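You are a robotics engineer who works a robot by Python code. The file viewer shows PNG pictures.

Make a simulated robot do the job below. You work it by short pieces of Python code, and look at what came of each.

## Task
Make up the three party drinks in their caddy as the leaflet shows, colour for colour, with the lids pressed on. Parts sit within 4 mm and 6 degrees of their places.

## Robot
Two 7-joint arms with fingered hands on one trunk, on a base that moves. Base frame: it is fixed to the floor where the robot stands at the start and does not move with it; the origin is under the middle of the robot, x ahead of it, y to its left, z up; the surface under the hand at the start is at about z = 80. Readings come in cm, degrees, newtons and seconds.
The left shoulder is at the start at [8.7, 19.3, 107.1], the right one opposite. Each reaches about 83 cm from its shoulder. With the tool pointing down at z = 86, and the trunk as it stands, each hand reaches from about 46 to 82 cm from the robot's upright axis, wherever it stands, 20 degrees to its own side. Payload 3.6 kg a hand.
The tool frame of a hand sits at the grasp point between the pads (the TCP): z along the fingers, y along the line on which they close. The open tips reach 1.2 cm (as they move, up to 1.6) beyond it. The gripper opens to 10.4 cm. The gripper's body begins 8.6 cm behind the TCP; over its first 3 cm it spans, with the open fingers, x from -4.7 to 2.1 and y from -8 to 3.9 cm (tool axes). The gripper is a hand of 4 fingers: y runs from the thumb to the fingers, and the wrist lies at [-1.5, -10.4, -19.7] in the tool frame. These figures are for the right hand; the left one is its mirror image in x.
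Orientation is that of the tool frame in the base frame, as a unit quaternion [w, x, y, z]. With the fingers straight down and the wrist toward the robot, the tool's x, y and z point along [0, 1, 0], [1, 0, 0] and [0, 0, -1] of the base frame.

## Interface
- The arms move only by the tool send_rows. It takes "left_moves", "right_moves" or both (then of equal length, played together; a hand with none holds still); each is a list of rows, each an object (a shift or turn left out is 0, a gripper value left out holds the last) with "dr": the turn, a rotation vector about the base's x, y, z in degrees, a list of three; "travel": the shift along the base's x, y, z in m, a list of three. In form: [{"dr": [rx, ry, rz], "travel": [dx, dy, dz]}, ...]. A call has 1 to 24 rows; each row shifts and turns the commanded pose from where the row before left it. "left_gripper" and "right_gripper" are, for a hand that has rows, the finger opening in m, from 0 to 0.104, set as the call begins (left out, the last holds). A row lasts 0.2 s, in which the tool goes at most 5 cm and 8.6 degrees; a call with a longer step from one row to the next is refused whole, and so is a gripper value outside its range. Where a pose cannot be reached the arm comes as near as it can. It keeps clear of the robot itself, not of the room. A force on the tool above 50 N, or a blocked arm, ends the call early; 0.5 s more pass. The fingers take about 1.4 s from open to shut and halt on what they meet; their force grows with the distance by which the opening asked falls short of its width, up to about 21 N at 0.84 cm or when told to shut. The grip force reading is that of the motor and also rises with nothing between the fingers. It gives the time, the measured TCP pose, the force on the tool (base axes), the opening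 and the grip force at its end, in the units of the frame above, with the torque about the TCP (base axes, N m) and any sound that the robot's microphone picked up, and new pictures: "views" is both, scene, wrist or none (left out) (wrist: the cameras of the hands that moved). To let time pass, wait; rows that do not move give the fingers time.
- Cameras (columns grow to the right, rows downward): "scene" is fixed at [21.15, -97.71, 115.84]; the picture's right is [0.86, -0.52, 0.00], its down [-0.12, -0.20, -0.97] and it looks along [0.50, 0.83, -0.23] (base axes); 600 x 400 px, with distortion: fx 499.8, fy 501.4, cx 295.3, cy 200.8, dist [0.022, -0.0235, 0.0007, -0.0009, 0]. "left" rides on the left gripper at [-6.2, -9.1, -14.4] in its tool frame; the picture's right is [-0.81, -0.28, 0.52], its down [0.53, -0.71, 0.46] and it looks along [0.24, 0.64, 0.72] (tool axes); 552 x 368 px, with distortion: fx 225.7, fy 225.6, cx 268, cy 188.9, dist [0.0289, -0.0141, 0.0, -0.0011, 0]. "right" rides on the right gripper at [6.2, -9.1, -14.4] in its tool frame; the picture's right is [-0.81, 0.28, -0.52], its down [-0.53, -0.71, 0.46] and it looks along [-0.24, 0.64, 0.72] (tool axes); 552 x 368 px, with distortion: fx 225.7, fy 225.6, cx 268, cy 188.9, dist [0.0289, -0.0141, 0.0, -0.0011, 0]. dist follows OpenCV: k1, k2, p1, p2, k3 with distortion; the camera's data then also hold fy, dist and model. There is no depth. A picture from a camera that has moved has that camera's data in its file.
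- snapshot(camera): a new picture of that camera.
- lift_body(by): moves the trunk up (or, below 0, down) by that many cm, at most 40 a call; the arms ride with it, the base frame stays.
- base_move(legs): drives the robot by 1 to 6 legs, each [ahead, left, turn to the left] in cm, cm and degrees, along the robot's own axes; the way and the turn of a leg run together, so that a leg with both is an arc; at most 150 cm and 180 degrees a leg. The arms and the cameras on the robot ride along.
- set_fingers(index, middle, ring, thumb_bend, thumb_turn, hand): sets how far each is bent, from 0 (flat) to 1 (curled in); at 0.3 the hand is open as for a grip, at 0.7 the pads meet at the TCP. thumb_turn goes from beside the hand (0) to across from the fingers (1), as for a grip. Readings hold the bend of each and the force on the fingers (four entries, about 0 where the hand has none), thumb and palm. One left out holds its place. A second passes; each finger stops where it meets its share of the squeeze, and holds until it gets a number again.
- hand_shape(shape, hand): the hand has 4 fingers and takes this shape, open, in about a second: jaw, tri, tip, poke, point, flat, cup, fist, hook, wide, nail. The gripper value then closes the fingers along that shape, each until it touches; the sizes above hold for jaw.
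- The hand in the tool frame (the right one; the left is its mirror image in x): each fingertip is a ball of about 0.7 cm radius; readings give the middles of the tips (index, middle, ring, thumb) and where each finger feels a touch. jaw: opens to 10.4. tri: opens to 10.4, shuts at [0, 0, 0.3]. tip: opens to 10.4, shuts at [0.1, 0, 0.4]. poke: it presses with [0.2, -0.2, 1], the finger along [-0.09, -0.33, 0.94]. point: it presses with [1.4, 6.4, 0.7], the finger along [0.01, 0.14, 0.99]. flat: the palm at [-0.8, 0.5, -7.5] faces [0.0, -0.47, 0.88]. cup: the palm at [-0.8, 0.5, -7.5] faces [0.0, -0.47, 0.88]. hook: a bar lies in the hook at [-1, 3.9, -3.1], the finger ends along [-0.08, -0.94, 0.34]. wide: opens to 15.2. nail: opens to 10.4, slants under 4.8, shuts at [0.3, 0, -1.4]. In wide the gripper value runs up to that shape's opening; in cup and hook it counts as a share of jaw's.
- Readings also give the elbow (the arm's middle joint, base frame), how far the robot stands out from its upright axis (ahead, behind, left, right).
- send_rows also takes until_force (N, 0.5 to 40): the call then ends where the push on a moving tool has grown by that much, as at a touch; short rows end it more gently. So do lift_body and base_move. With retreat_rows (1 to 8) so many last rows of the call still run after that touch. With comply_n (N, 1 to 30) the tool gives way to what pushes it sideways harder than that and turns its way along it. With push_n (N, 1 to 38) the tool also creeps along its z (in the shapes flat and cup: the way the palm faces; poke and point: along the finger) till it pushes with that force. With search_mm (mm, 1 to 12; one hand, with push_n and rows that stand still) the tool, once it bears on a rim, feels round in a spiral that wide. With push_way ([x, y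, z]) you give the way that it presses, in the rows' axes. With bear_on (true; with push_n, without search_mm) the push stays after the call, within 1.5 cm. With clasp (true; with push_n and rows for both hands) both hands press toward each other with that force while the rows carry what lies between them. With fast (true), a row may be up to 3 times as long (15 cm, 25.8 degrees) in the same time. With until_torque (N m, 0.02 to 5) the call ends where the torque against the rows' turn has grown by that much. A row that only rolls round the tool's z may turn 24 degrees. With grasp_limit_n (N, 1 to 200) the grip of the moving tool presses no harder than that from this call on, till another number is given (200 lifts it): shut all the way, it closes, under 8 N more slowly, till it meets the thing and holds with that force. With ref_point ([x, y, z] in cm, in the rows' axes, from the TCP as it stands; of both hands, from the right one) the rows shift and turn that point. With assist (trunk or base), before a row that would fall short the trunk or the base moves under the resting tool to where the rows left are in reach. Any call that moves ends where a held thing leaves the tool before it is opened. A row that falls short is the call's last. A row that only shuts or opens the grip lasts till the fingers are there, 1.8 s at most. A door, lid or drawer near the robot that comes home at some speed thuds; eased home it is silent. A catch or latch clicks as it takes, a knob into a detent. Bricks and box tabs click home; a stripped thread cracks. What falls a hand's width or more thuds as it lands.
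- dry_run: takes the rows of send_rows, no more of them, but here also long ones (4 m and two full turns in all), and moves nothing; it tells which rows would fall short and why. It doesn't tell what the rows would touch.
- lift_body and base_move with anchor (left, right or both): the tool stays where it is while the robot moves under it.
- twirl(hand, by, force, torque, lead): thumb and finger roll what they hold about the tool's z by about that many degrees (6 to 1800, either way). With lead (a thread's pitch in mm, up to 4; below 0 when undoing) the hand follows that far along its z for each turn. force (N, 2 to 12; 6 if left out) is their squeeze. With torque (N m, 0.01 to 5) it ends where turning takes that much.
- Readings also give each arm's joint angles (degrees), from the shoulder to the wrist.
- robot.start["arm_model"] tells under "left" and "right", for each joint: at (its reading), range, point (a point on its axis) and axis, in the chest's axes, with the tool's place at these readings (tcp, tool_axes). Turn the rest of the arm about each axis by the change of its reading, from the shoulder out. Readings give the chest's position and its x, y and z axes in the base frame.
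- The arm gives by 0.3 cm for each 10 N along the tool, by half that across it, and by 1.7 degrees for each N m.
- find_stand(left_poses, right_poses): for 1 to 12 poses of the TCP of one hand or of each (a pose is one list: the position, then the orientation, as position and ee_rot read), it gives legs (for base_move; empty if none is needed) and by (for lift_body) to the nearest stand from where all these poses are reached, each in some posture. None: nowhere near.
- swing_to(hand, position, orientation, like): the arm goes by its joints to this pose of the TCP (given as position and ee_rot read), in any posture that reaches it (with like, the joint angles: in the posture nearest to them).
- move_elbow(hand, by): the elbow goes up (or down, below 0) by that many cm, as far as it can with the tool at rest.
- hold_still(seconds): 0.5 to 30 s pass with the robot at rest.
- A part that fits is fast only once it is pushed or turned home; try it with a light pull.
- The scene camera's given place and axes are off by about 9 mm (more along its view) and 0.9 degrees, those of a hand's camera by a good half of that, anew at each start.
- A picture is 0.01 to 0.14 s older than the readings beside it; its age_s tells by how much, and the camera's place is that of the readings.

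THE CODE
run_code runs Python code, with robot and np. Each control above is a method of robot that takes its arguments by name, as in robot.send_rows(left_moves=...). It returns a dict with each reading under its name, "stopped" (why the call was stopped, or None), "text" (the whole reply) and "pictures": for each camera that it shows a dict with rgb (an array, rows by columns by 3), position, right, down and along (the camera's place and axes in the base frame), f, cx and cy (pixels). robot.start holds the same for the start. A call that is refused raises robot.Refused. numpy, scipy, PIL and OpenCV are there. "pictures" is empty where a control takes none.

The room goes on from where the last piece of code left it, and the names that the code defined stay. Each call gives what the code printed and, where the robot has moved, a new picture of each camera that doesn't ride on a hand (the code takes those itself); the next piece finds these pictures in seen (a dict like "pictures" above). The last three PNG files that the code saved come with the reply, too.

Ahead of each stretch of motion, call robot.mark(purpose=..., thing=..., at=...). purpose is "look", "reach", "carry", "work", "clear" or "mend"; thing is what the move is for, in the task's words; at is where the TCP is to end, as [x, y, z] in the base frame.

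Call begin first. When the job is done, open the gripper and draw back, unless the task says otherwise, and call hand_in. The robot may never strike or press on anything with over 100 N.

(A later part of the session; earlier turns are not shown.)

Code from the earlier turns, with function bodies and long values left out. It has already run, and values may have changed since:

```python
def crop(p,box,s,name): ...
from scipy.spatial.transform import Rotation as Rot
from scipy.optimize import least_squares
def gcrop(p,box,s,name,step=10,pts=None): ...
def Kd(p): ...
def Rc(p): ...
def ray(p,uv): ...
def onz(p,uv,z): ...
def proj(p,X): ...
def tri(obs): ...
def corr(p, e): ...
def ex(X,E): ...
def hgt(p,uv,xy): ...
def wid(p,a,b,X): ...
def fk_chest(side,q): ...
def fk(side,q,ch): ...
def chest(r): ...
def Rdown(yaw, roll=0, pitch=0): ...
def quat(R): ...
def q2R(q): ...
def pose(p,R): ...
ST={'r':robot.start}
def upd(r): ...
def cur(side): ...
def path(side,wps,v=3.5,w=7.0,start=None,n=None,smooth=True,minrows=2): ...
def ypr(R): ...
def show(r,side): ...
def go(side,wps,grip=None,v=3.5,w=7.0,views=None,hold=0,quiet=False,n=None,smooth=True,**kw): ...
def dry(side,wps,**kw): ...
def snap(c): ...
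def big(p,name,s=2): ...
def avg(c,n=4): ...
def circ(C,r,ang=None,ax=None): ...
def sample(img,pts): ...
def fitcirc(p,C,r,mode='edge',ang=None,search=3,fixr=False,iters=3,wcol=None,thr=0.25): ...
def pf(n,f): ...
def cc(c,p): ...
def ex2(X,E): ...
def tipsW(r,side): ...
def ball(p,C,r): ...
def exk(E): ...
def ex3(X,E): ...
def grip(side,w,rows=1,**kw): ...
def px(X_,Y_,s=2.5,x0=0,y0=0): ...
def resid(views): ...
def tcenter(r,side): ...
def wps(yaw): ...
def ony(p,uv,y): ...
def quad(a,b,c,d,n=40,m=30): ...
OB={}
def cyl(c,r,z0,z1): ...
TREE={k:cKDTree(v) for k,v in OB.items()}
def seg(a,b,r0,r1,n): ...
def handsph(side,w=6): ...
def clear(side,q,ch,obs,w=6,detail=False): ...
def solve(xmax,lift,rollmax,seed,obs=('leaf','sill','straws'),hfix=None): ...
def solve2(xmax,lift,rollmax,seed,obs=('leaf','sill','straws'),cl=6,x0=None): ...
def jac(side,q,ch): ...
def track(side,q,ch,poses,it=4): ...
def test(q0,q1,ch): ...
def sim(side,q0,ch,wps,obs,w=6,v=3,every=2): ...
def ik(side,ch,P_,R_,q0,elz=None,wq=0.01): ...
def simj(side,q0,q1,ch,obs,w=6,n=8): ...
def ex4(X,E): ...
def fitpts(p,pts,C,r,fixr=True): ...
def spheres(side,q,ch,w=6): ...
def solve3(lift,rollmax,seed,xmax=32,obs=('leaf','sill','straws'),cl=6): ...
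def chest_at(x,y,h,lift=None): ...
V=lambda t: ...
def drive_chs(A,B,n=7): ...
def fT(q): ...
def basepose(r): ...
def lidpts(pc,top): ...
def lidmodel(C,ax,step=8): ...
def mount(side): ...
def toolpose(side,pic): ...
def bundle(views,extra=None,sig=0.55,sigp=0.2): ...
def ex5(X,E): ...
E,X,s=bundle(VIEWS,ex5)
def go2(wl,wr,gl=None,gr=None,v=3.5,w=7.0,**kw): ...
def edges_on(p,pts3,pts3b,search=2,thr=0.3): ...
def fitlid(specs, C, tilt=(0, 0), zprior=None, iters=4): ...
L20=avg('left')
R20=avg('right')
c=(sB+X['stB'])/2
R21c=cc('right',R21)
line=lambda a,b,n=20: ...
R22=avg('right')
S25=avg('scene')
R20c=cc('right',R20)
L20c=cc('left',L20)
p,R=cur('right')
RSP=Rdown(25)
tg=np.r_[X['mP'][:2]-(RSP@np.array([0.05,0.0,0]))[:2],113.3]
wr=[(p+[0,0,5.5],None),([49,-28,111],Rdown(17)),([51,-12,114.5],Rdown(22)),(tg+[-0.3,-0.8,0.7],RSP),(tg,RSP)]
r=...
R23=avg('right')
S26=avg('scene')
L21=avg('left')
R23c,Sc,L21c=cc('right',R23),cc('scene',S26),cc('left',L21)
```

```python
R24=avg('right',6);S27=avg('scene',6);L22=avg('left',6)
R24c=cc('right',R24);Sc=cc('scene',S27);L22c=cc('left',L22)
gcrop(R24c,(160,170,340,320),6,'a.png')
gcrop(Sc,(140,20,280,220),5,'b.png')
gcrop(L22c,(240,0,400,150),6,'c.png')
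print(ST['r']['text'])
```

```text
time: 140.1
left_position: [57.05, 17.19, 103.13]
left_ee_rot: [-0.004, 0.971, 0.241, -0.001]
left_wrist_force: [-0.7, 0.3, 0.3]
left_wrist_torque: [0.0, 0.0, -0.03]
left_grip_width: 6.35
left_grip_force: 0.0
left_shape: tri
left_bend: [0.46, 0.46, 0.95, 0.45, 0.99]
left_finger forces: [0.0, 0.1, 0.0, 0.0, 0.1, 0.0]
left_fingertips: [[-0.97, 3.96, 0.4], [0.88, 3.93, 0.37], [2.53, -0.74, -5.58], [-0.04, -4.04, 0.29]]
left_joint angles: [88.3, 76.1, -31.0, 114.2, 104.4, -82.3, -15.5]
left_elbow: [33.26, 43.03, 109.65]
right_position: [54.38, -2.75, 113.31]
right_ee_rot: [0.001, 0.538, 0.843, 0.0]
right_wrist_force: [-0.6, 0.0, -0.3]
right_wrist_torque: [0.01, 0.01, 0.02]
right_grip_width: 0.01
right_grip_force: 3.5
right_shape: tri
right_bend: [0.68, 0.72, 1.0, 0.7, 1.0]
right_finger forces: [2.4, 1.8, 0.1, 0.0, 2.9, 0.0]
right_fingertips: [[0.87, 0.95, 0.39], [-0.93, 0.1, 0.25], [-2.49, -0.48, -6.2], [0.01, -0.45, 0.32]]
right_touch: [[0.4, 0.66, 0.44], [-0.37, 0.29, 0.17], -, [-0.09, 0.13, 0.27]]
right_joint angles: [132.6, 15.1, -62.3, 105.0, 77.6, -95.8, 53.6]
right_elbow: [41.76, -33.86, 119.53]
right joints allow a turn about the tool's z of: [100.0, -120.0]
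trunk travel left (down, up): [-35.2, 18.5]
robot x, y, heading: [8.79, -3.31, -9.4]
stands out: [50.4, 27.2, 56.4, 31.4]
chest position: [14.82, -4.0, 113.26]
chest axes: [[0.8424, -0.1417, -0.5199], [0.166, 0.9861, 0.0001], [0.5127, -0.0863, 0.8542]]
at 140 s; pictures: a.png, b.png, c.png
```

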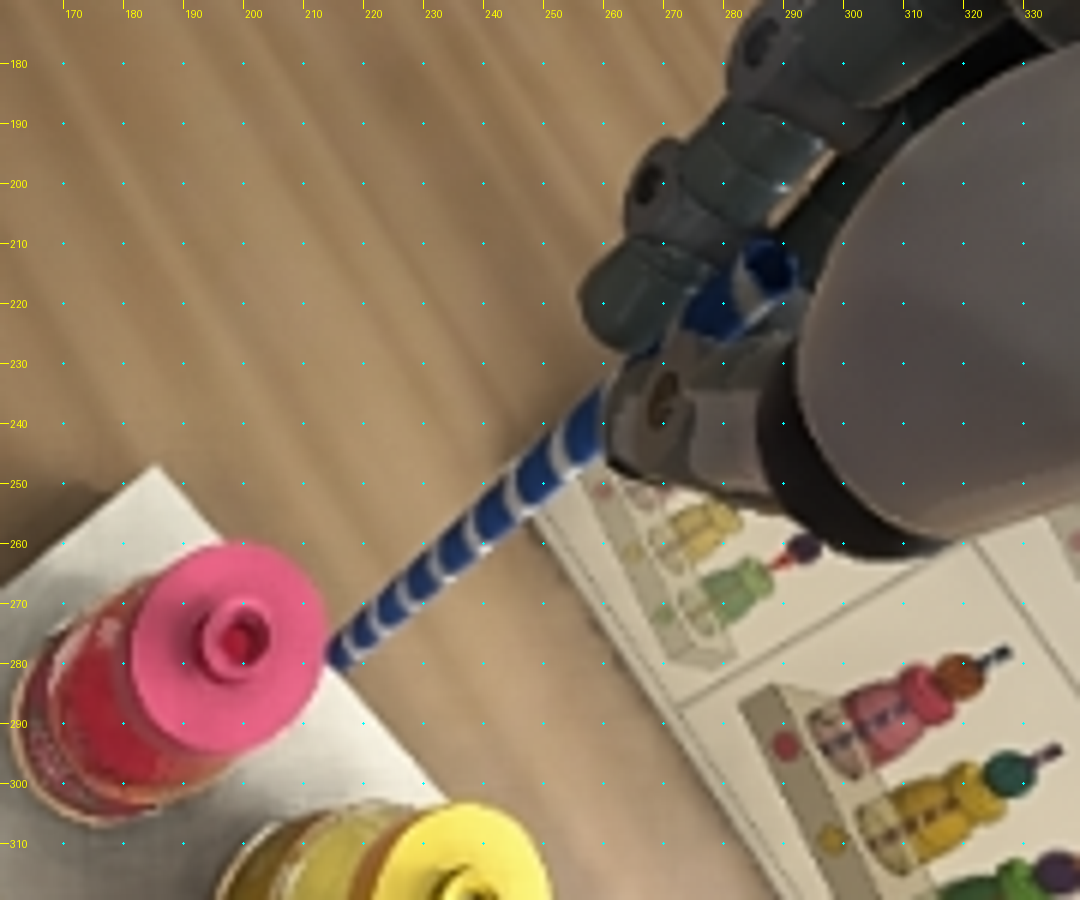

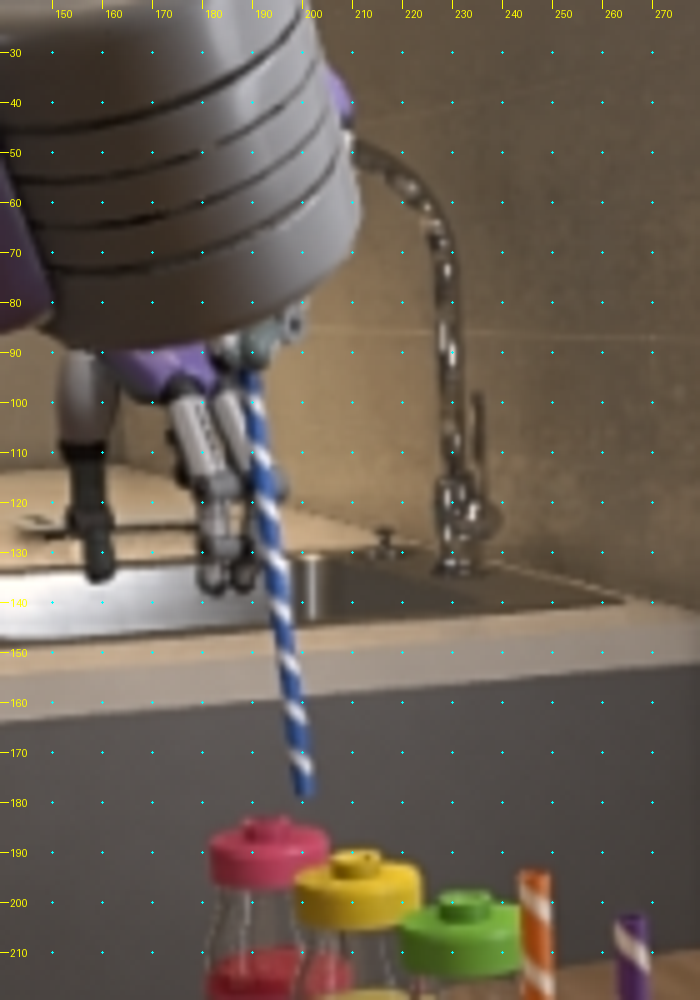

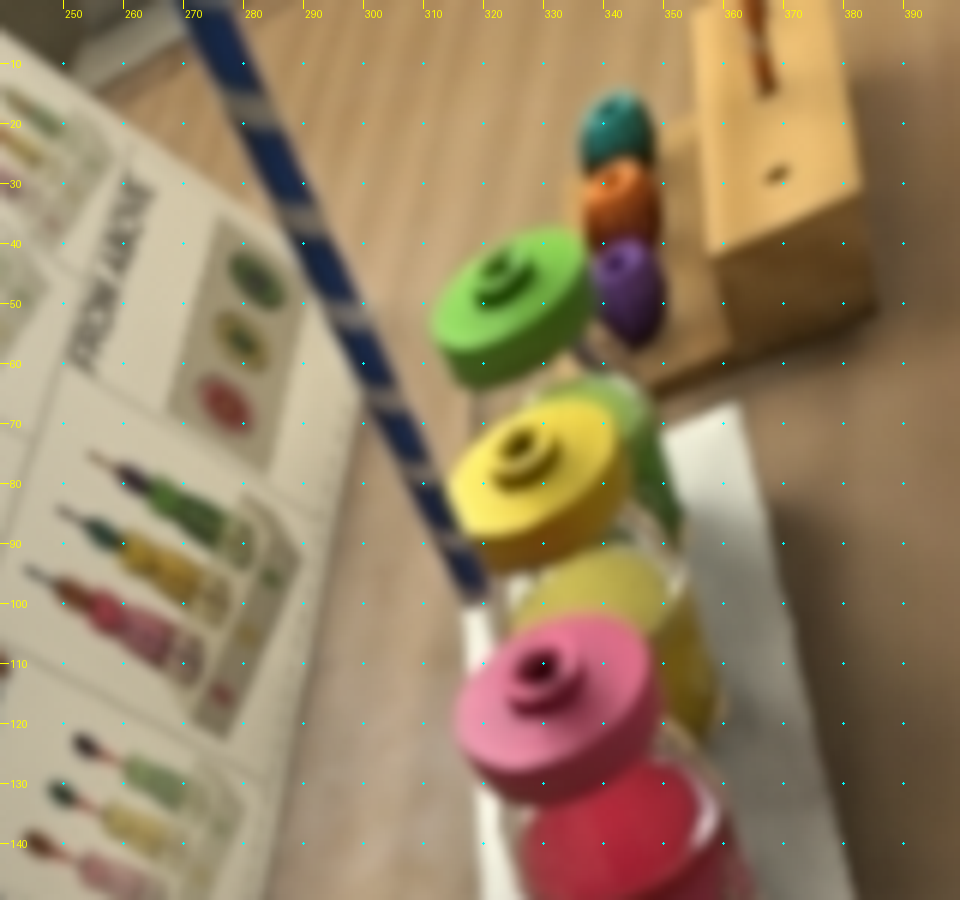

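```python
Hp=np.r_[X['mP'][:2],94.78]
print(Hp)
for p,uv in [(R24c,(199.6,275.4)),(Sc,(193,183.8)),(L22c,(329.2,110.8))]:
    print(proj(p,Hp)[0].round(1),uv)
print(tri([(R24c,(199.6,275.4)),(Sc,(193,183.8)),(L22c,(329.2,110.8))]))
tip,e=tri([(R24c,(215.7,279.3)),(Sc,(200.4,178.7)),(L22c,(318.5,98))]);print(tip,e)
def fitaxis(obs,A0,B0):
    # obs: list of (pic,[uv on the axis]); A0,B0: start points, z fixed
    def f(x):
        A=np.r_[x[:2],A0[2]];B=np.r_[x[2:],B0[2]];res=[]
        for p,uvs in obs:
            for uv in uvs:
                o,d=ray(p,uv);n=np.cross(d,B-A);n/=np.linalg.norm(n)
                res.append((A-o)@n)
        return np.array(res)
    s=least_squares(f,np.r_[A0[:2],B0[:2]])
    return np.r_[s.x[:2],A0[2]],np.r_[s.x[2:],B0[2]],s.fun.round(2)
A,B,res=fitaxis([(R24c,[(215.7,279.3),(257,241),(287.5,213.5)]),(Sc,[(200.4,178.7),(189.8,95)]),(L22c,[(318.5,98),(274,0)])],tip,np.array([54.8,-2.6,113.3]))
print(A,B,res,np.degrees(np.arctan2(np.linalg.norm((A-B)[:2]),B[2]-A[2])))
p,R=cur('right');print(R.T@(B-p),R.T@(A-p))
top=hgt(R24c,(287.5,213.5),B+(B-A)/np.linalg.norm(B-A)*2.3);print(top,np.linalg.norm(top-A))
```

```text
[54.37 -2.62 94.78]
[199.6 275.3] (199.6, 275.4)
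[192.7 183.8] (193, 183.8)
[328.7 113. ] (329.2, 110.8)
(array([54.32, -2.74, 94.88]), [array([0.4, 0.7]), array([-0.4, -0.3]), array([-0.3,  0.9])])
[55.34 -4.46 96.09] [array([0.8, 0.3]), array([-0.1, -0.4]), array([0.5, 0.9])]
[55.34 -4.38 96.09] [ 54.82  -2.38 113.3 ] [ 0.03  0.06  0.04 -0.04 -0.15 -0.02 -0.18] 6.874448830526587
[0.15 0.55 0.01] [-1.86  0.16 17.22]
[ 54.75  -2.07 115.65] 19.702501699596073
at 140 s; pictures: none, as the robot has not moved
```

```python
def align(d,to=(0,0,-1)):
    d=np.array(d,float)/np.linalg.norm(d);to=np.array(to,float)/np.linalg.norm(to)
    ax=np.cross(d,to);s=np.linalg.norm(ax)
    return np.eye(3) if s<1e-9 else Rot.from_rotvec(ax/s*np.arctan2(s,d@to)).as_matrix()
p,R=cur('right')
Q=align(A-B);Rn=Q@R
tipT=R.T@(A-p)
Pn=np.array([54.33,-2.68,95.5])-Rn@tipT
print(Pn,ypr(Rn) if 'ypr' in globals() else '')
dry('right',[(Pn,Rn),(Pn-[0,0,14],Rn)])
robot.mark(purpose='carry',thing='blue straw',at=[float(Pn[0]),float(Pn[1]),99.3])
r=go('right',[(Pn,Rn)],n=4,hold=1)
R25=avg('right',4);S28=avg('scene',4);L23=avg('left',4)
R25c=cc('right',R25);Sc=cc('scene',S28);L23c=cc('left',L23)
gcrop(R25c,(160,170,340,320),6,'a.png')
gcrop(Sc,(140,60,280,220),6,'b.png')
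gcrop(L23c,(240,0,400,150),6,'c.png')
```

```text
[ 53.89  -3.05 112.81] (np.float64(24.8), np.float64(6.8))
6 every row is in reach
right fingertips at the last pose, as now bent (base frame): [[54.3, -1.8, 98.6], [54.4, -3.7, 98.5], [54.7, -6.2, 104.8], [53.5, -3.1, 98.6]]
t 141.2 stopped None | pos [53.91, -2.91, 112.93] yaw,tilt (np.float64(24.7), np.float64(6.9)) F [-0.2, 0.9, -0.1] T [0.01, -0.04, 0.03] w 0.01 gf 3.5
   q [128.6, 18.6, -59.3, 108.2, 78.6, -92.4, 55.7] elbow [41.58, -35.95, 117.42] ff [2.3, 1.9, 0.1, 0.1, 2.9, 0.0] chest [14.82, -4.0, 113.26] base [8.79, -3.31, -9.4]
   tips [[0.87, 0.95, 0.39], [-0.93, 0.1, 0.25], [-2.49, -0.48, -6.2], [0.01, -0.45, 0.32]]
   right_touch [[0.42, 0.68, 0.35], [-0.35, 0.34, 0.2], None, [-0.01, 0.12, 0.33]]
   right joints allow a turn about the tool's z of [120.0, -130.0]
at 141 s; pictures: scene, a.png, b.png, c.png
```

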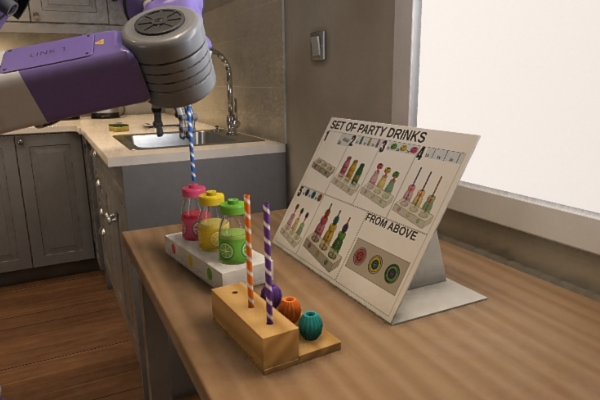

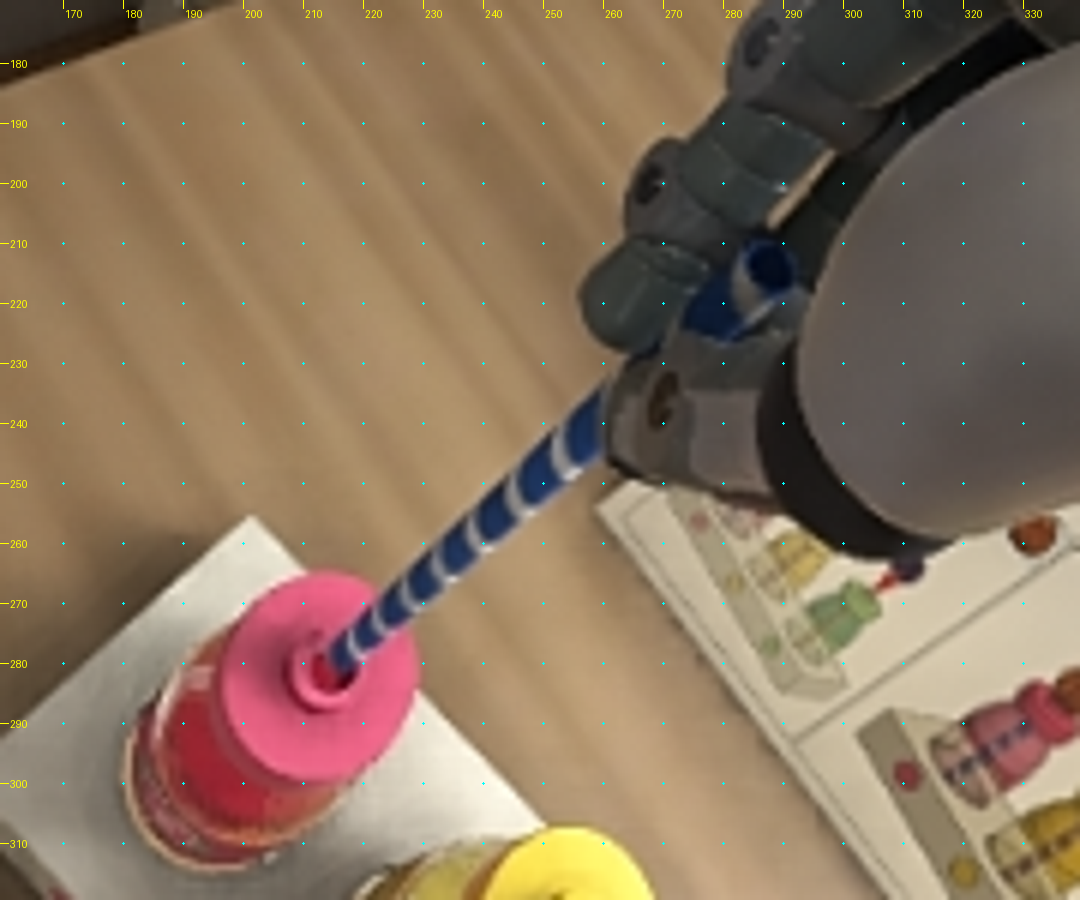

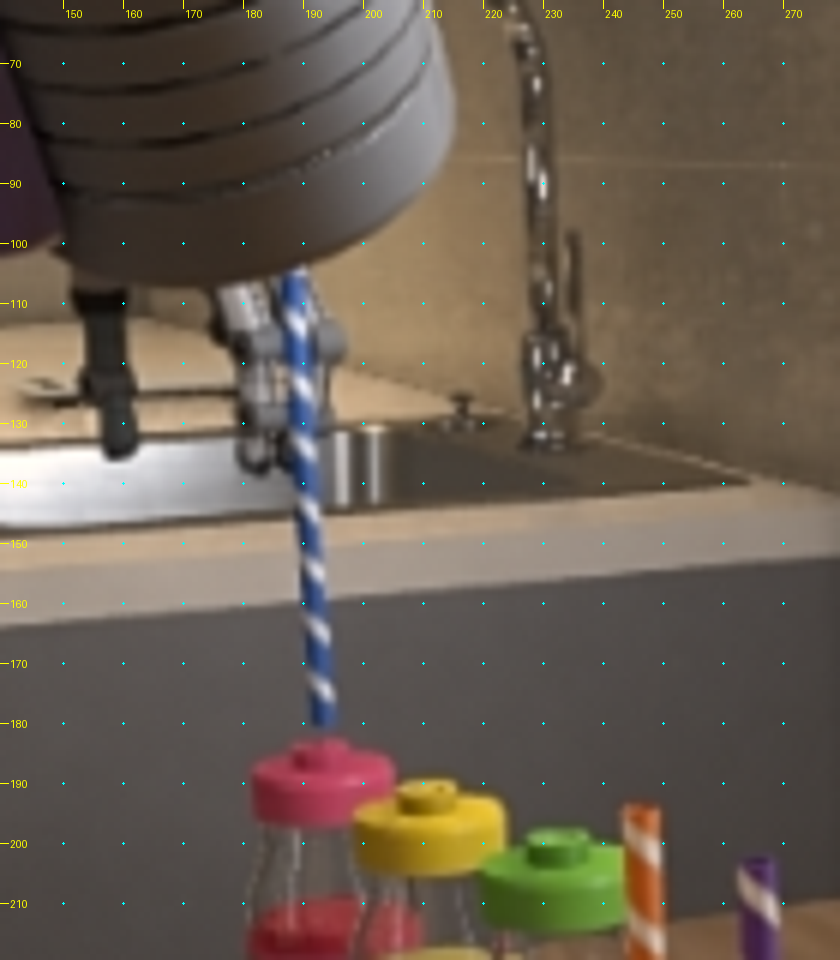

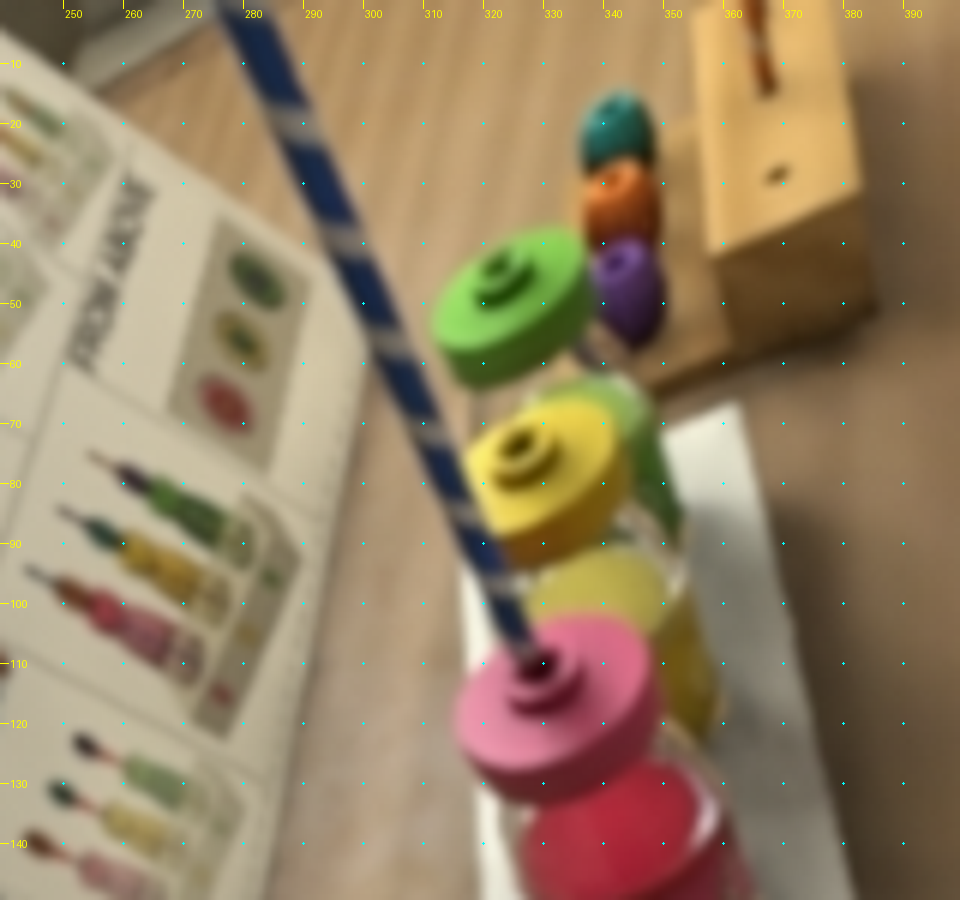

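```python
gcrop(R25c,(195,260,240,300),22,'a.png',step=5)
gcrop(Sc,(175,165,210,200),24,'b.png',step=5)
gcrop(L23c,(305,85,350,130),20,'c.png',step=5)
H2=tri([(R25c,(213.7,280.8)),(Sc,(193,183.8)),(L23c,(329.2,110.8))]);print(H2)
T2=tri([(R25c,(215.7,279.3)),(Sc,(193.3,180.3)),(L23c,(327.3,107.5))]);print(T2)
print(fitaxis([(R25c,[(215.7,279.3),(257,241),(287.5,213.5)]),(Sc,[(193.3,180.3),(188.3,105)]),(L23c,[(327.3,107.5),(280.5,0)])],T2[0],np.array([54.3,-2.6,113.])))
```

```text
(array([54.3 , -2.67, 94.88]), [array([1. , 0.6]), array([-0.6, -0.4]), array([-0.1,  1.1])])
(array([54.38, -2.69, 95.56]), [array([0.9, 0.6]), array([-0.7, -0.3]), array([-0.4,  1. ])])
(array([54.39, -2.64, 95.56]), array([ 54.36,  -2.61, 113.  ]), array([ 0.09,  0.07,  0.03, -0.13, -0.18, -0.12, -0.19]))
at 141 s; pictures: a.png, b.png, c.png
```

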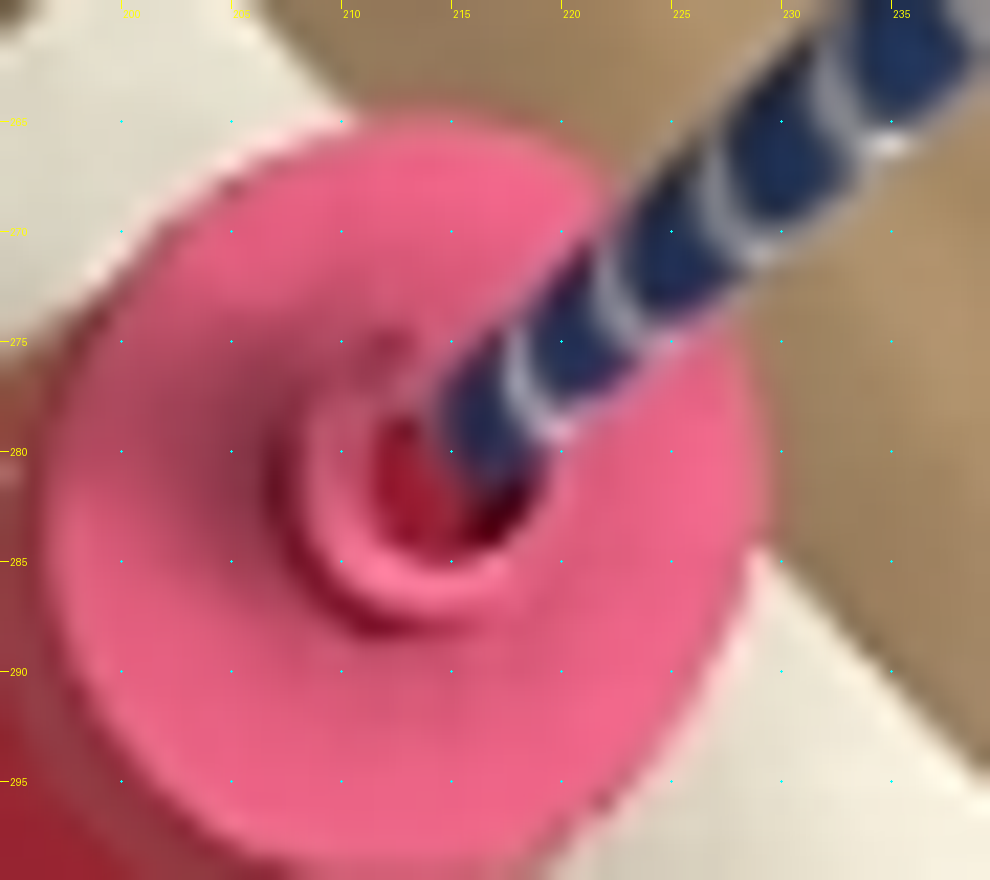

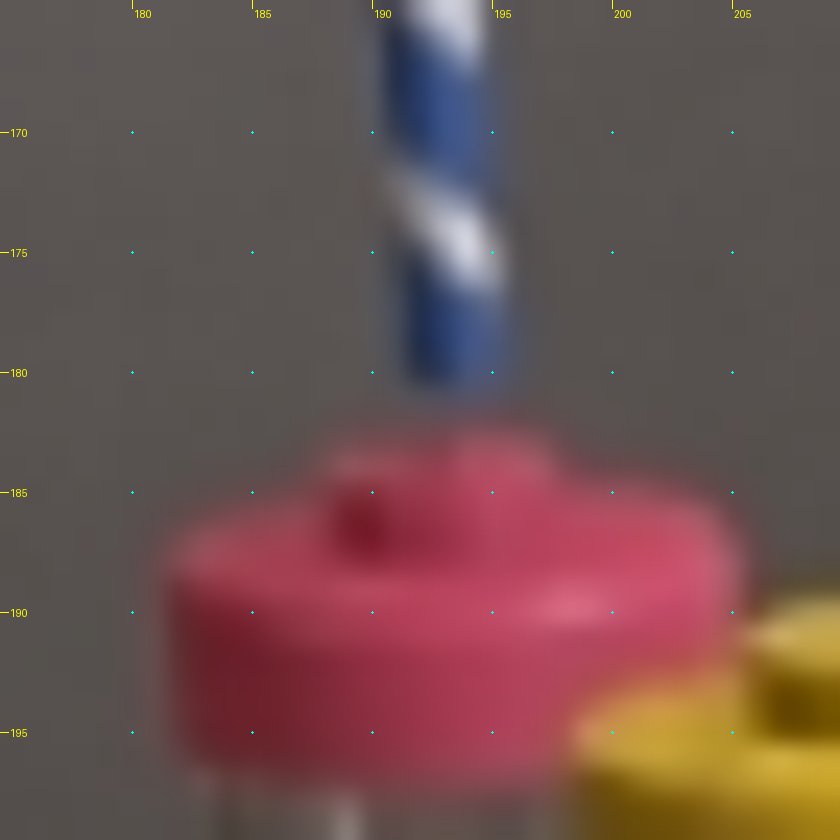

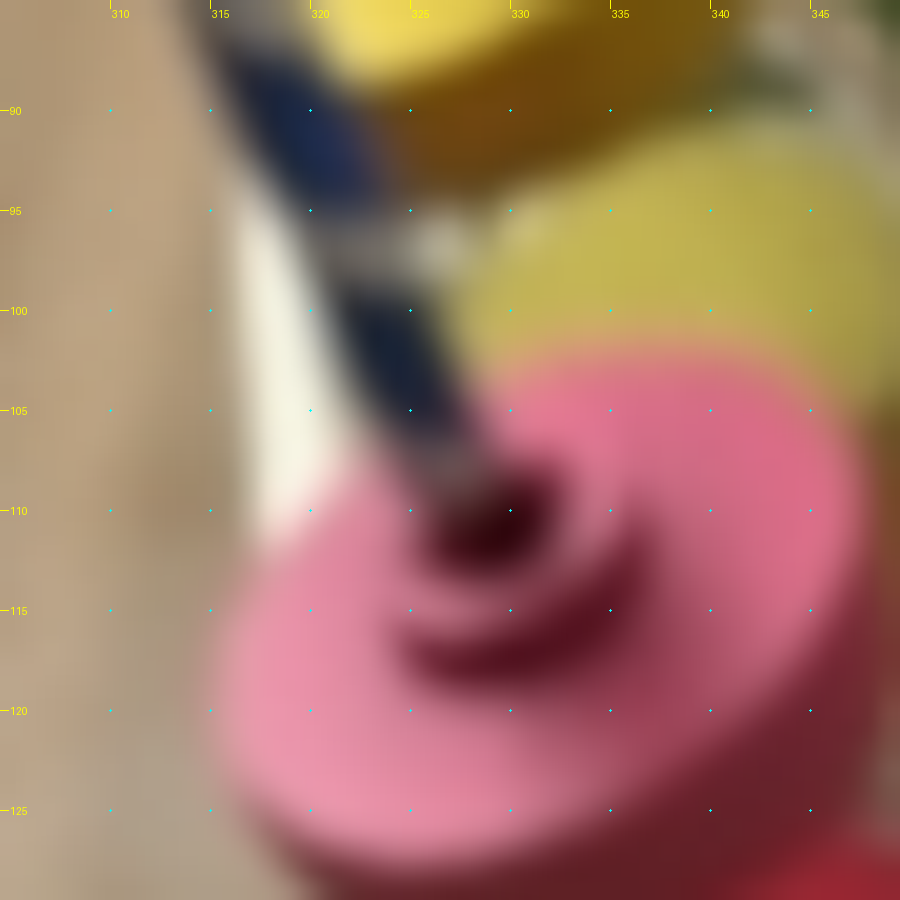

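```python
r=ST['r'];p,R=cur('right');ch=chest(r)
q=np.array(r['right_joint angles'])
sim('right',q,ch,[(p-[0,0,14.5],R)],['straws','leaf'],w=1,every=2)
r=upd(robot.send_rows(right_moves=[{'travel':[-0.0005,0,-0.005]}]+[{'travel':[0,0,-0.005]}]*4,until_force=2.5));show(r,'right')
R26=avg('right',2);S29=avg('scene',2);L24=avg('left',2)
gcrop(R26,(160,170,340,320),6,'a.png')
gcrop(S29,(140,60,280,260),5,'b.png')
```

```text
0 [ 54.  -3. 113.] err 0.0 [129.  19. -59. 108.  79. -92.  56.] el [ 42. -36. 118.] {'straws': (12.0, 44), 'leaf': (28.2, 8), 'table': (23.2, 32)}
2 [ 54.  -3. 109.] err 0.0 [124.  20. -62. 113.  74. -90.  58.] el [ 42. -37. 115.] {'straws': (9.6, 44), 'leaf': (26.0, 8), 'table': (23.5, 32)}
4 [ 54.  -3. 103.] err 0.0 [117.  22. -67. 118.  67. -86.  60.] el [ 41. -38. 111.] {'straws': (6.7, 44), 'leaf': (23.2, 8), 'table': (22.7, 0)}
6 [54. -3. 98.] err 0.0 [113.  24. -71. 120.  61. -83.  60.] el [ 41. -38. 109.] {'straws': (5.0, 44), 'leaf': (21.1, 8), 'table': (18.5, 0)}
t 142.6 stopped None | pos [53.86, -3.04, 110.44] yaw,tilt (np.float64(24.7), np.float64(6.9)) F [1.0, -0.2, -0.3] T [-0.01, -0.01, -0.02] w 0.01 gf 3.7
   q [125.6, 19.6, -60.8, 111.2, 76.1, -90.9, 56.7] elbow [41.32, -36.0, 115.81] ff [2.4, 1.9, 0.0, 0.1, 2.9, 0.0] chest [14.82, -4.0, 113.26] base [8.79, -3.31, -9.4]
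   tips [[0.87, 0.95, 0.39], [-0.93, 0.1, 0.25], [-2.49, -0.48, -6.2], [0.01, -0.45, 0.32]]
   right_touch [[0.42, 0.62, 0.43], [-0.25, 0.27, 0.2], None, [0.0, 0.09, 0.36]]
   right joints allow a turn about the tool's z of [130.0, -140.0]
at 143 s; pictures: scene, a.png, b.png
```

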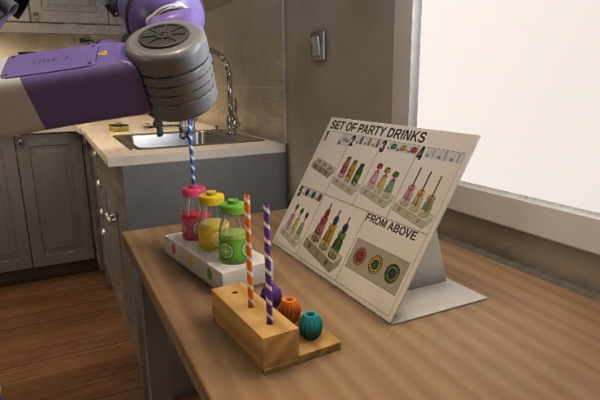

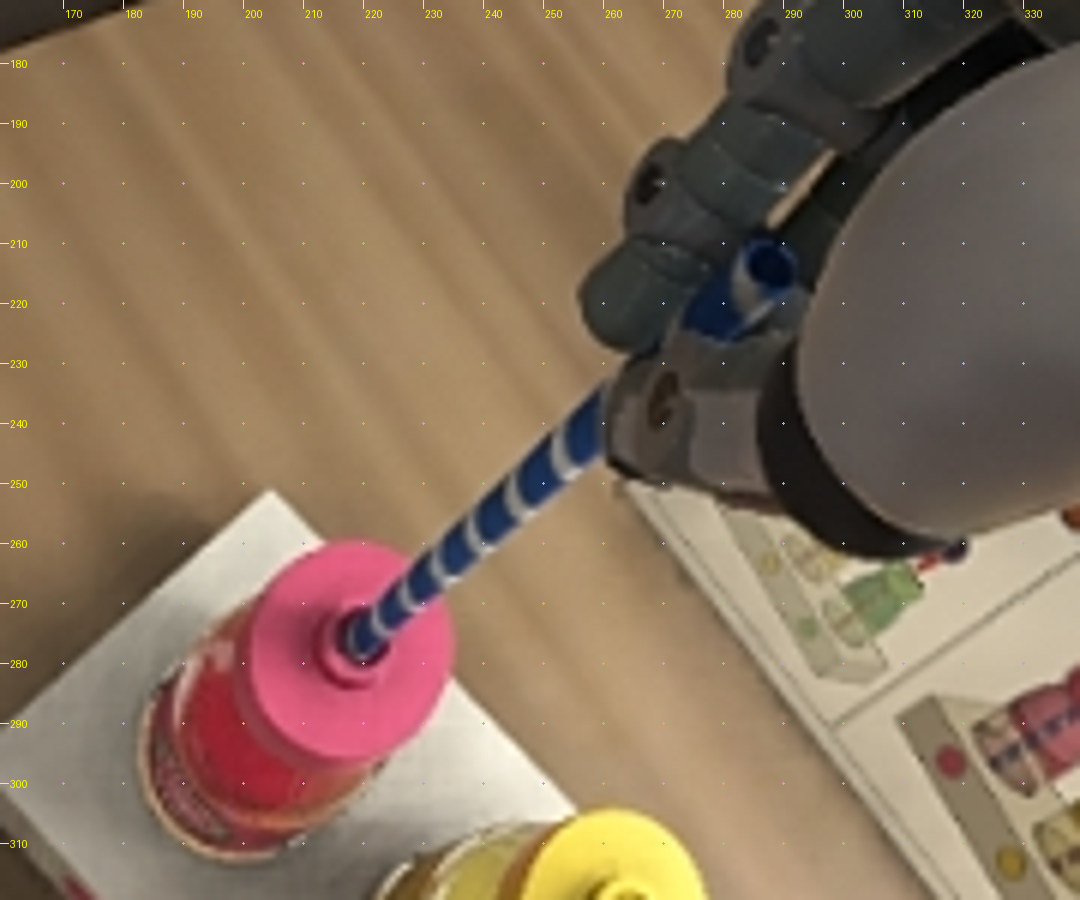

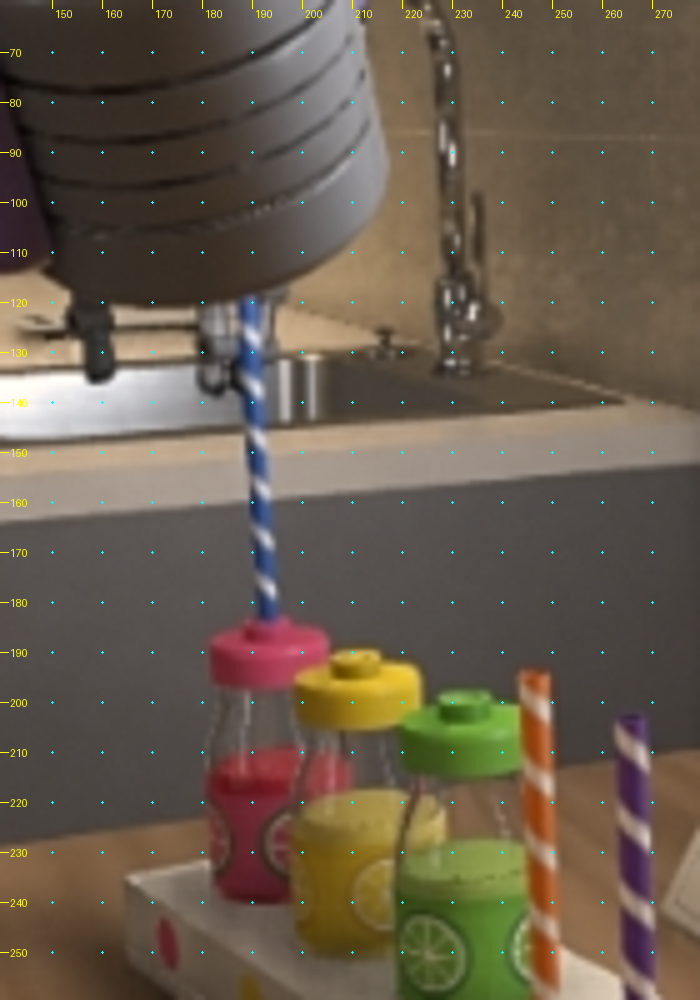

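```python
r=upd(robot.send_rows(right_moves=[{'travel':[0,0,-0.01]}]*10+[{'travel':[0,0,-0.004]}]*5,until_force=2.5));show(r,'right')
R27=avg('right',2);S30=avg('scene',2);L25=avg('left',2)
gcrop(R27,(160,150,340,320),6,'a.png')
gcrop(L25,(240,0,400,200),5,'b.png')
```

```text
t 148.3 stopped stopped in row 15 (right hand): the force on the tool changed by as much as was asked; the commanded pose now lies on the row's line, as far along as the tool got | pos [53.95, -2.92, 98.85] yaw,tilt (np.float64(24.7), np.float64(6.9)) F [-0.6, 0.8, -1.0] T [0.02, 0.01, 0.03] w 0.01 gf 3.6
   q [113.8, 23.6, -69.7, 120.0, 62.4, -83.3, 60.1] elbow [40.85, -37.96, 108.68] ff [2.8, 3.2, 0.0, 0.1, 2.3, 0.1] chest [14.79, -4.06, 112.75] base [8.79, -3.31, -9.4]
   tips [[0.89, 0.74, 0.48], [-0.93, 0.1, 0.25], [-2.49, -0.48, -6.2], [0.01, -0.22, 0.19]]
   right_touch [[0.41, 0.65, 0.36], [-0.27, 0.44, 0.06], None, [-0.08, 0.2, 0.17]]
   right joints allow a turn about the tool's z of [160.0, -200.0]
   stopped in row 15 (right hand) the force on the tool changed by as much as was asked; the commanded pose now lies on the row's line, as far along as the tool got
at 148 s; pictures: scene, a.png, b.png
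```

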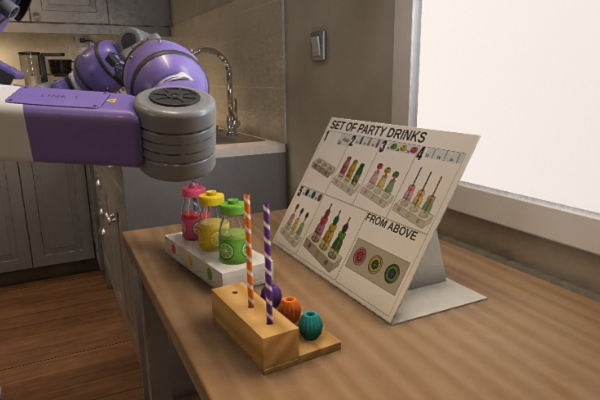

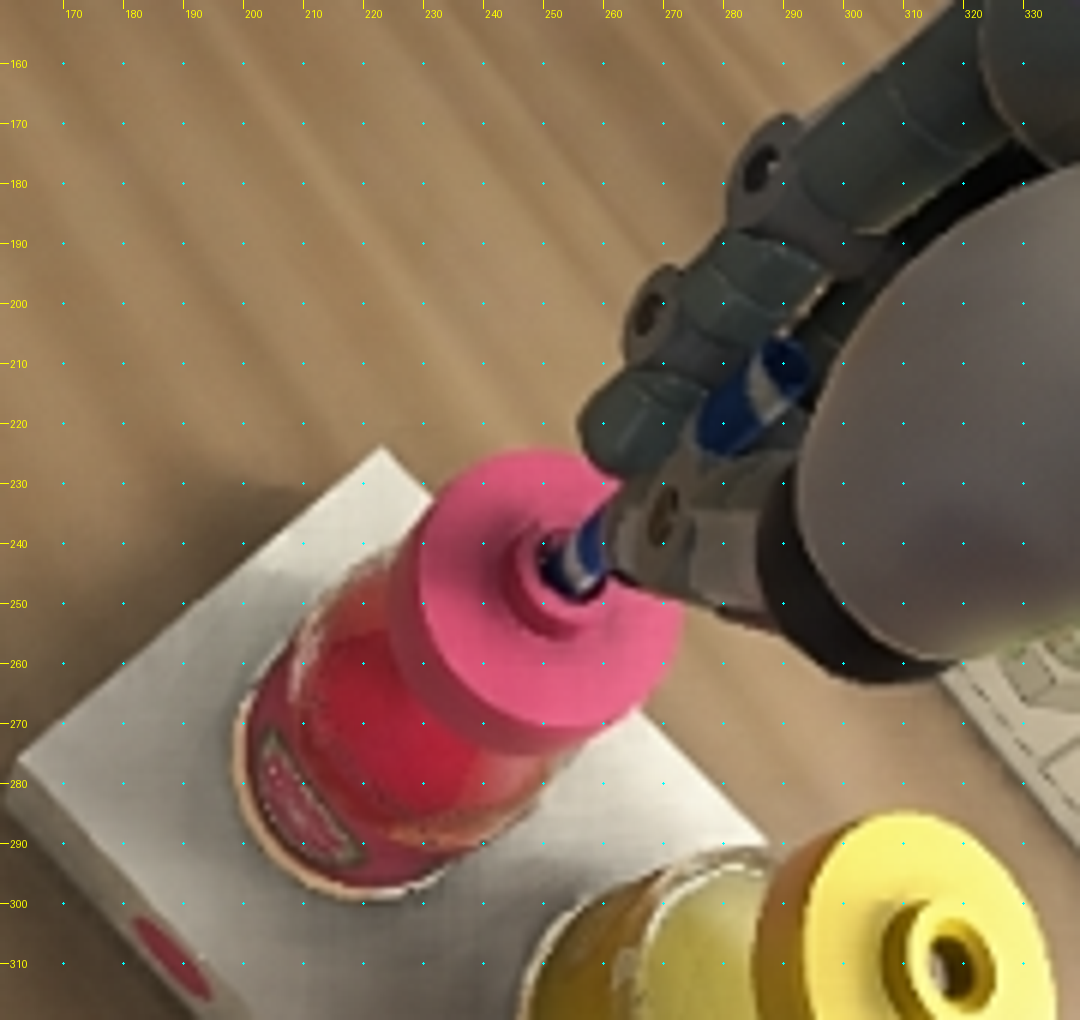

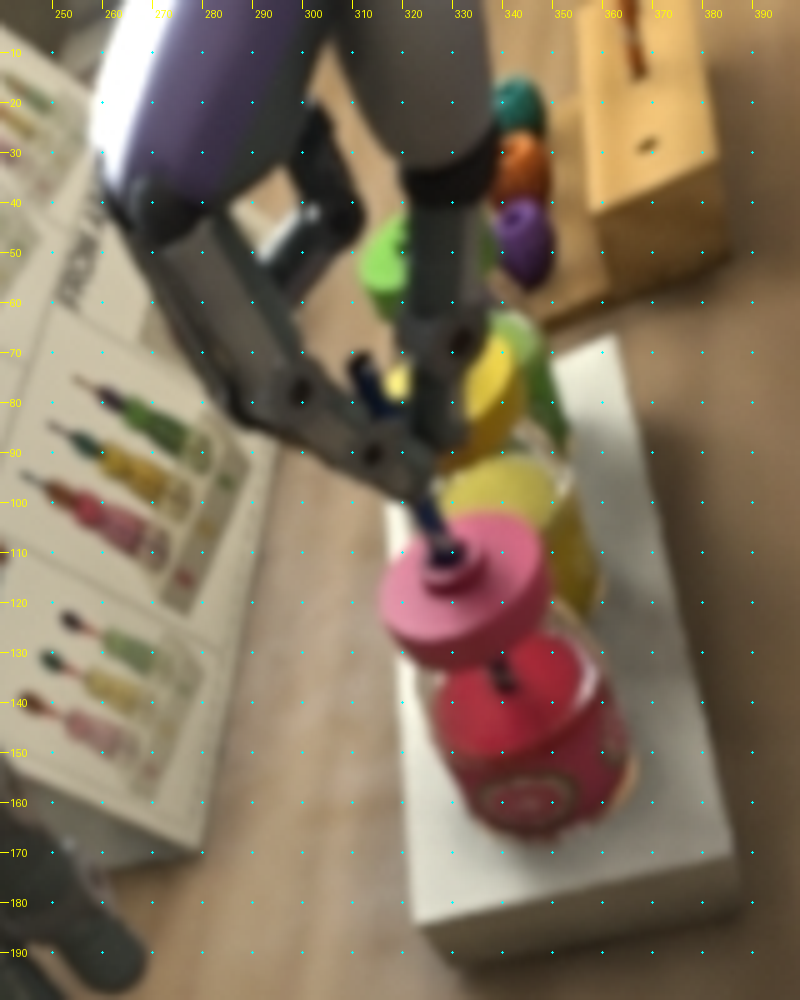

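```python
print({k:np.round(v,2) for k,v in X.items() if k[:2] in('st','sb') or k in('bP','bO','bT','mP','mY','mG')})
from scipy.spatial import cKDTree
def setob(name,pts):
    OB[name]=np.array(pts);TREE[name]=cKDTree(OB[name])
setob('straws',np.r_[line([48.86,-39.69,85],[48.86,-39.69,100.6]),line([48.82,-45.18,85],[48.82,-45.18,100.6])])
setob('sO',line([48.86,-39.69,85],[48.86,-39.69,100.6]))
setob('sB',line([54.35,-2.65,94],[54.35,-2.65,101.3]))
r=ST['r'];p,R=cur('right');ch=chest(r);q=np.array(r['right_joint angles'])
for yaw in (25,10,-5,-20):
    print('yaw',yaw)
    Rg=Rdown(yaw);Pg=np.array([48.82,-45.18,98.2])-Rg@np.array([0.05,0.3,0])
    sim('right',q,ch,[(p+[0,0,5.5],R),(p+[-0.5,-6,8],None),(Pg+[0.5,4,8],Rg),(Pg+[0,0,5],Rg),(Pg,Rg)],['sO','sB','leaf'],w=3,every=3)
```

```text
{'bO': array([ 54.84, -39.76,  84.58]), 'bP': array([ 54.83, -34.16,  84.54]), 'bT': array([ 54.91, -45.1 ,  84.57]), 'mG': array([ 55.66, -19.09,  93.87]), 'mP': array([54.37, -2.62, 93.85]), 'mY': array([ 54.91, -10.79,  93.85]), 'sbB': array([ 48.8 , -34.21,  84.97]), 'sbO': array([ 48.78, -39.67,  84.96]), 'sbP': array([ 48.73, -45.23,  84.96]), 'stB': array([ 48.84, -34.25, 100.49]), 'stO': array([ 48.85, -39.66, 100.59]), 'stP': array([ 48.81, -45.17, 100.57])}
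yaw 25
0 [54. -3. 99.] err 0.0 [114.  24. -70. 120.  62. -83.  60.] el [ 41. -38. 109.] {'sO': (5.3, 44), 'sB': (1.0, 0), 'leaf': (20.6, 8), 'table': (18.7, 0)}
3 [ 54.  -4. 105.] err 0.0 [121.  22. -64. 116.  71. -88.  58.] el [ 41. -38. 113.] {'sO': (8.1, 44), 'sB': (3.3, 0), 'leaf': (23.7, 8), 'table': (23.1, 34)}
6 [ 53. -13. 107.] err 0.0 [119.  37. -58. 121.  79. -88.  49.] el [ 36. -44. 112.] {'sO': (11.3, 44), 'sB': (9.1, 0), 'leaf': (24.7, 8), 'table': (23.0, 34)}
9 [ 52. -21. 107.] err 0.0 [116.  52. -52. 123.  86. -87.  36.] el [ 30. -50. 111.] {'sO': (15.0, 46), 'sB': (17.2, 0), 'leaf': (25.1, 8), 'table': (22.8, 34)}
12 [ 51. -30. 107.] err 0.0 [112.  66. -48. 120.  93. -84.  20.] el [ 23. -53. 111.] {'sO': (9.3, 21), 'sB': (25.9, 0), 'leaf': (25.6, 8), 'table': (22.6, 34)}
15 [ 49. -39. 106.] err 0.0 [108.  77. -46. 114.  98. -82.   4.] el [ 18. -54. 112.] {'sO': (4.8, 21), 'sB': (34.2, 1), 'leaf': (26.0, 8), 'table': (22.4, 34)}
18 [ 49. -45. 103.] err 0.0 [101.  86. -48. 109. 103. -74. -11.] el [ 13. -55. 112.] {'sO': (3.8, 0), 'sB': (39.3, 53), 'leaf': (24.5, 8), 'table': (22.2, 34)}
20 [ 49. -45.  98.] err 0.0 [ 95.  89. -52. 111. 102. -65. -13.] el [ 12. -55. 112.] {'sO': (3.4, 2), 'sB': (38.7, 53), 'leaf': (22.3, 8), 'table': (18.3, 0)}
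yaw 10
0 [54. -3. 99.] err 0.0 [114.  24. -70. 120.  62. -83.  60.] el [ 41. -38. 109.] {'sO': (5.3, 44), 'sB': (1.0, 0), 'leaf': (20.6, 8), 'table': (18.7, 0)}
3 [ 54.  -4. 105.] err 0.0 [121.  22. -64. 116.  71. -88.  58.] el [ 41. -38. 113.] {'sO': (8.1, 44), 'sB': (3.3, 0), 'leaf': (23.7, 8), 'table': (23.1, 34)}
6 [ 53. -13. 107.] err 0.0 [120.  37. -58. 121.  79. -89.  51.] el [ 37. -44. 112.] {'sO': (11.3, 44), 'sB': (9.1, 0), 'leaf': (24.7, 8), 'table': (23.1, 34)}
9 [ 52. -21. 107.] err 0.0 [117.  52. -54. 124.  83. -89.  43.] el [ 30. -50. 112.] {'sO': (15.3, 46), 'sB': (17.3, 0), 'leaf': (25.1, 8), 'table': (22.9, 34)}
12 [ 51. -30. 107.] err 0.0 [114.  66. -50. 124.  88. -87.  32.] el [ 23. -53. 112.] {'sO': (9.7, 21), 'sB': (26.1, 0), 'leaf': (25.6, 8), 'table': (22.7, 34)}
15 [ 49. -39. 106.] err 0.0 [110.  78. -48. 119.  91. -83.  21.] el [ 17. -54. 112.] {'sO': (4.9, 21), 'sB': (34.6, 0), 'leaf': (26.1, 8), 'table': (22.5, 34)}
18 [ 49. -45. 103.] err 0.0 [103.  88. -51. 115.  93. -73.   9.] el [ 12. -55. 112.] {'sO': (4.3, 0), 'sB': (39.7, 53), 'leaf': (24.5, 8), 'table': (22.3, 34)}
20 [ 49. -45.  98.] err 0.0 [ 98.  90. -55. 117.  90. -64.   9.] el [ 11. -55. 112.] {'sO': (4.0, 0), 'sB': (39.1, 53), 'leaf': (22.4, 8), 'table': (18.3, 0)}
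yaw -5
0 [54. -3. 99.] err 0.0 [114.  24. -70. 120.  62. -83.  60.] el [ 41. -38. 109.] {'sO': (5.3, 44), 'sB': (1.0, 0), 'leaf': (20.6, 8), 'table': (18.7, 0)}
3 [ 54.  -4. 105.] err 0.0 [121.  22. -64. 116.  71. -88.  58.] el [ 41. -38. 113.] {'sO': (8.1, 44), 'sB': (3.3, 0), 'leaf': (23.7, 8), 'table': (23.1, 34)}
6 [ 53. -13. 107.] err 0.0 [120.  37. -58. 122.  78. -90.  53.] el [ 37. -44. 113.] {'sO': (11.3, 44), 'sB': (9.2, 0), 'leaf': (24.7, 8), 'table': (23.1, 34)}
9 [ 52. -21. 107.] err 0.0 [118.  51. -55. 126.  81. -91.  50.] el [ 31. -49. 112.] {'sO': (15.6, 46), 'sB': (17.5, 0), 'leaf': (25.1, 8), 'table': (23.0, 34)}
12 [ 51. -30. 107.] err 0.0 [116.  65. -52. 126.  83. -90.  44.] el [ 24. -53. 112.] {'sO': (10.0, 21), 'sB': (26.4, 0), 'leaf': (25.7, 8), 'table': (22.8, 34)}
15 [ 49. -39. 106.] err 0.0 [113.  76. -50. 123.  83. -88.  38.] el [ 18. -54. 112.] {'sO': (5.0, 21), 'sB': (35.0, 0), 'leaf': (26.2, 8), 'table': (22.7, 34)}
18 [ 49. -45. 103.] err 0.0 [106.  87. -53. 120.  83. -77.  29.] el [ 12. -55. 112.] {'sO': (4.8, 0), 'sB': (38.9, 35), 'leaf': (24.7, 0), 'table': (22.4, 34)}
20 [ 49. -45.  98.] err 0.0 [102.  90. -58. 123.  79. -68.  31.] el [ 11. -55. 112.] {'sO': (4.5, 0), 'sB': (37.5, 35), 'leaf': (22.5, 0), 'table': (18.3, 0)}
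yaw -20
0 [54. -3. 99.] err 0.0 [114.  24. -70. 120.  62. -83.  60.] el [ 41. -38. 109.] {'sO': (5.3, 44), 'sB': (1.0, 0), 'leaf': (20.6, 8), 'table': (18.7, 0)}
3 [ 54.  -4. 105.] err 0.0 [121.  22. -64. 116.  71. -88.  58.] el [ 41. -38. 113.] {'sO': (8.1, 44), 'sB': (3.3, 0), 'leaf': (23.7, 8), 'table': (23.1, 34)}
6 [ 53. -13. 107.] err 0.0 [120.  36. -59. 122.  77. -90.  55.] el [ 37. -44. 113.] {'sO': (11.3, 44), 'sB': (9.2, 0), 'leaf': (24.6, 8), 'table': (23.1, 34)}
9 [ 52. -21. 107.] err 0.0 [120.  50. -56. 127.  79. -94.  57.] el [ 31. -49. 113.] {'sO': (15.8, 46), 'sB': (17.6, 0), 'leaf': (25.1, 8), 'table': (23.1, 34)}
12 [ 51. -30. 107.] err 0.0 [118.  63. -54. 128.  79. -96.  56.] el [ 25. -52. 112.] {'sO': (10.1, 8), 'sB': (26.7, 0), 'leaf': (25.8, 8), 'table': (23.0, 34)}
15 [ 49. -39. 106.] err 0.0 [117.  73. -53. 126.  77. -96.  54.] el [ 19. -54. 112.] {'sO': (5.1, 21), 'sB': (33.4, 35), 'leaf': (26.1, 0), 'table': (22.9, 34)}
18 [ 49. -45. 103.] err 0.0 [110.  84. -56. 124.  74. -85.  48.] el [ 14. -55. 112.] {'sO': (4.7, 21), 'sB': (36.5, 35), 'leaf': (24.6, 0), 'table': (22.5, 34)}
20 [ 49. -45.  98.] err 0.0 [105.  87. -60. 126.  69. -77.  51.] el [ 12. -55. 112.] {'sO': (4.3, 23), 'sB': (35.0, 35), 'leaf': (22.4, 0), 'table': (18.3, 0)}
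at 148 s; pictures: none, as the robot has not moved
```

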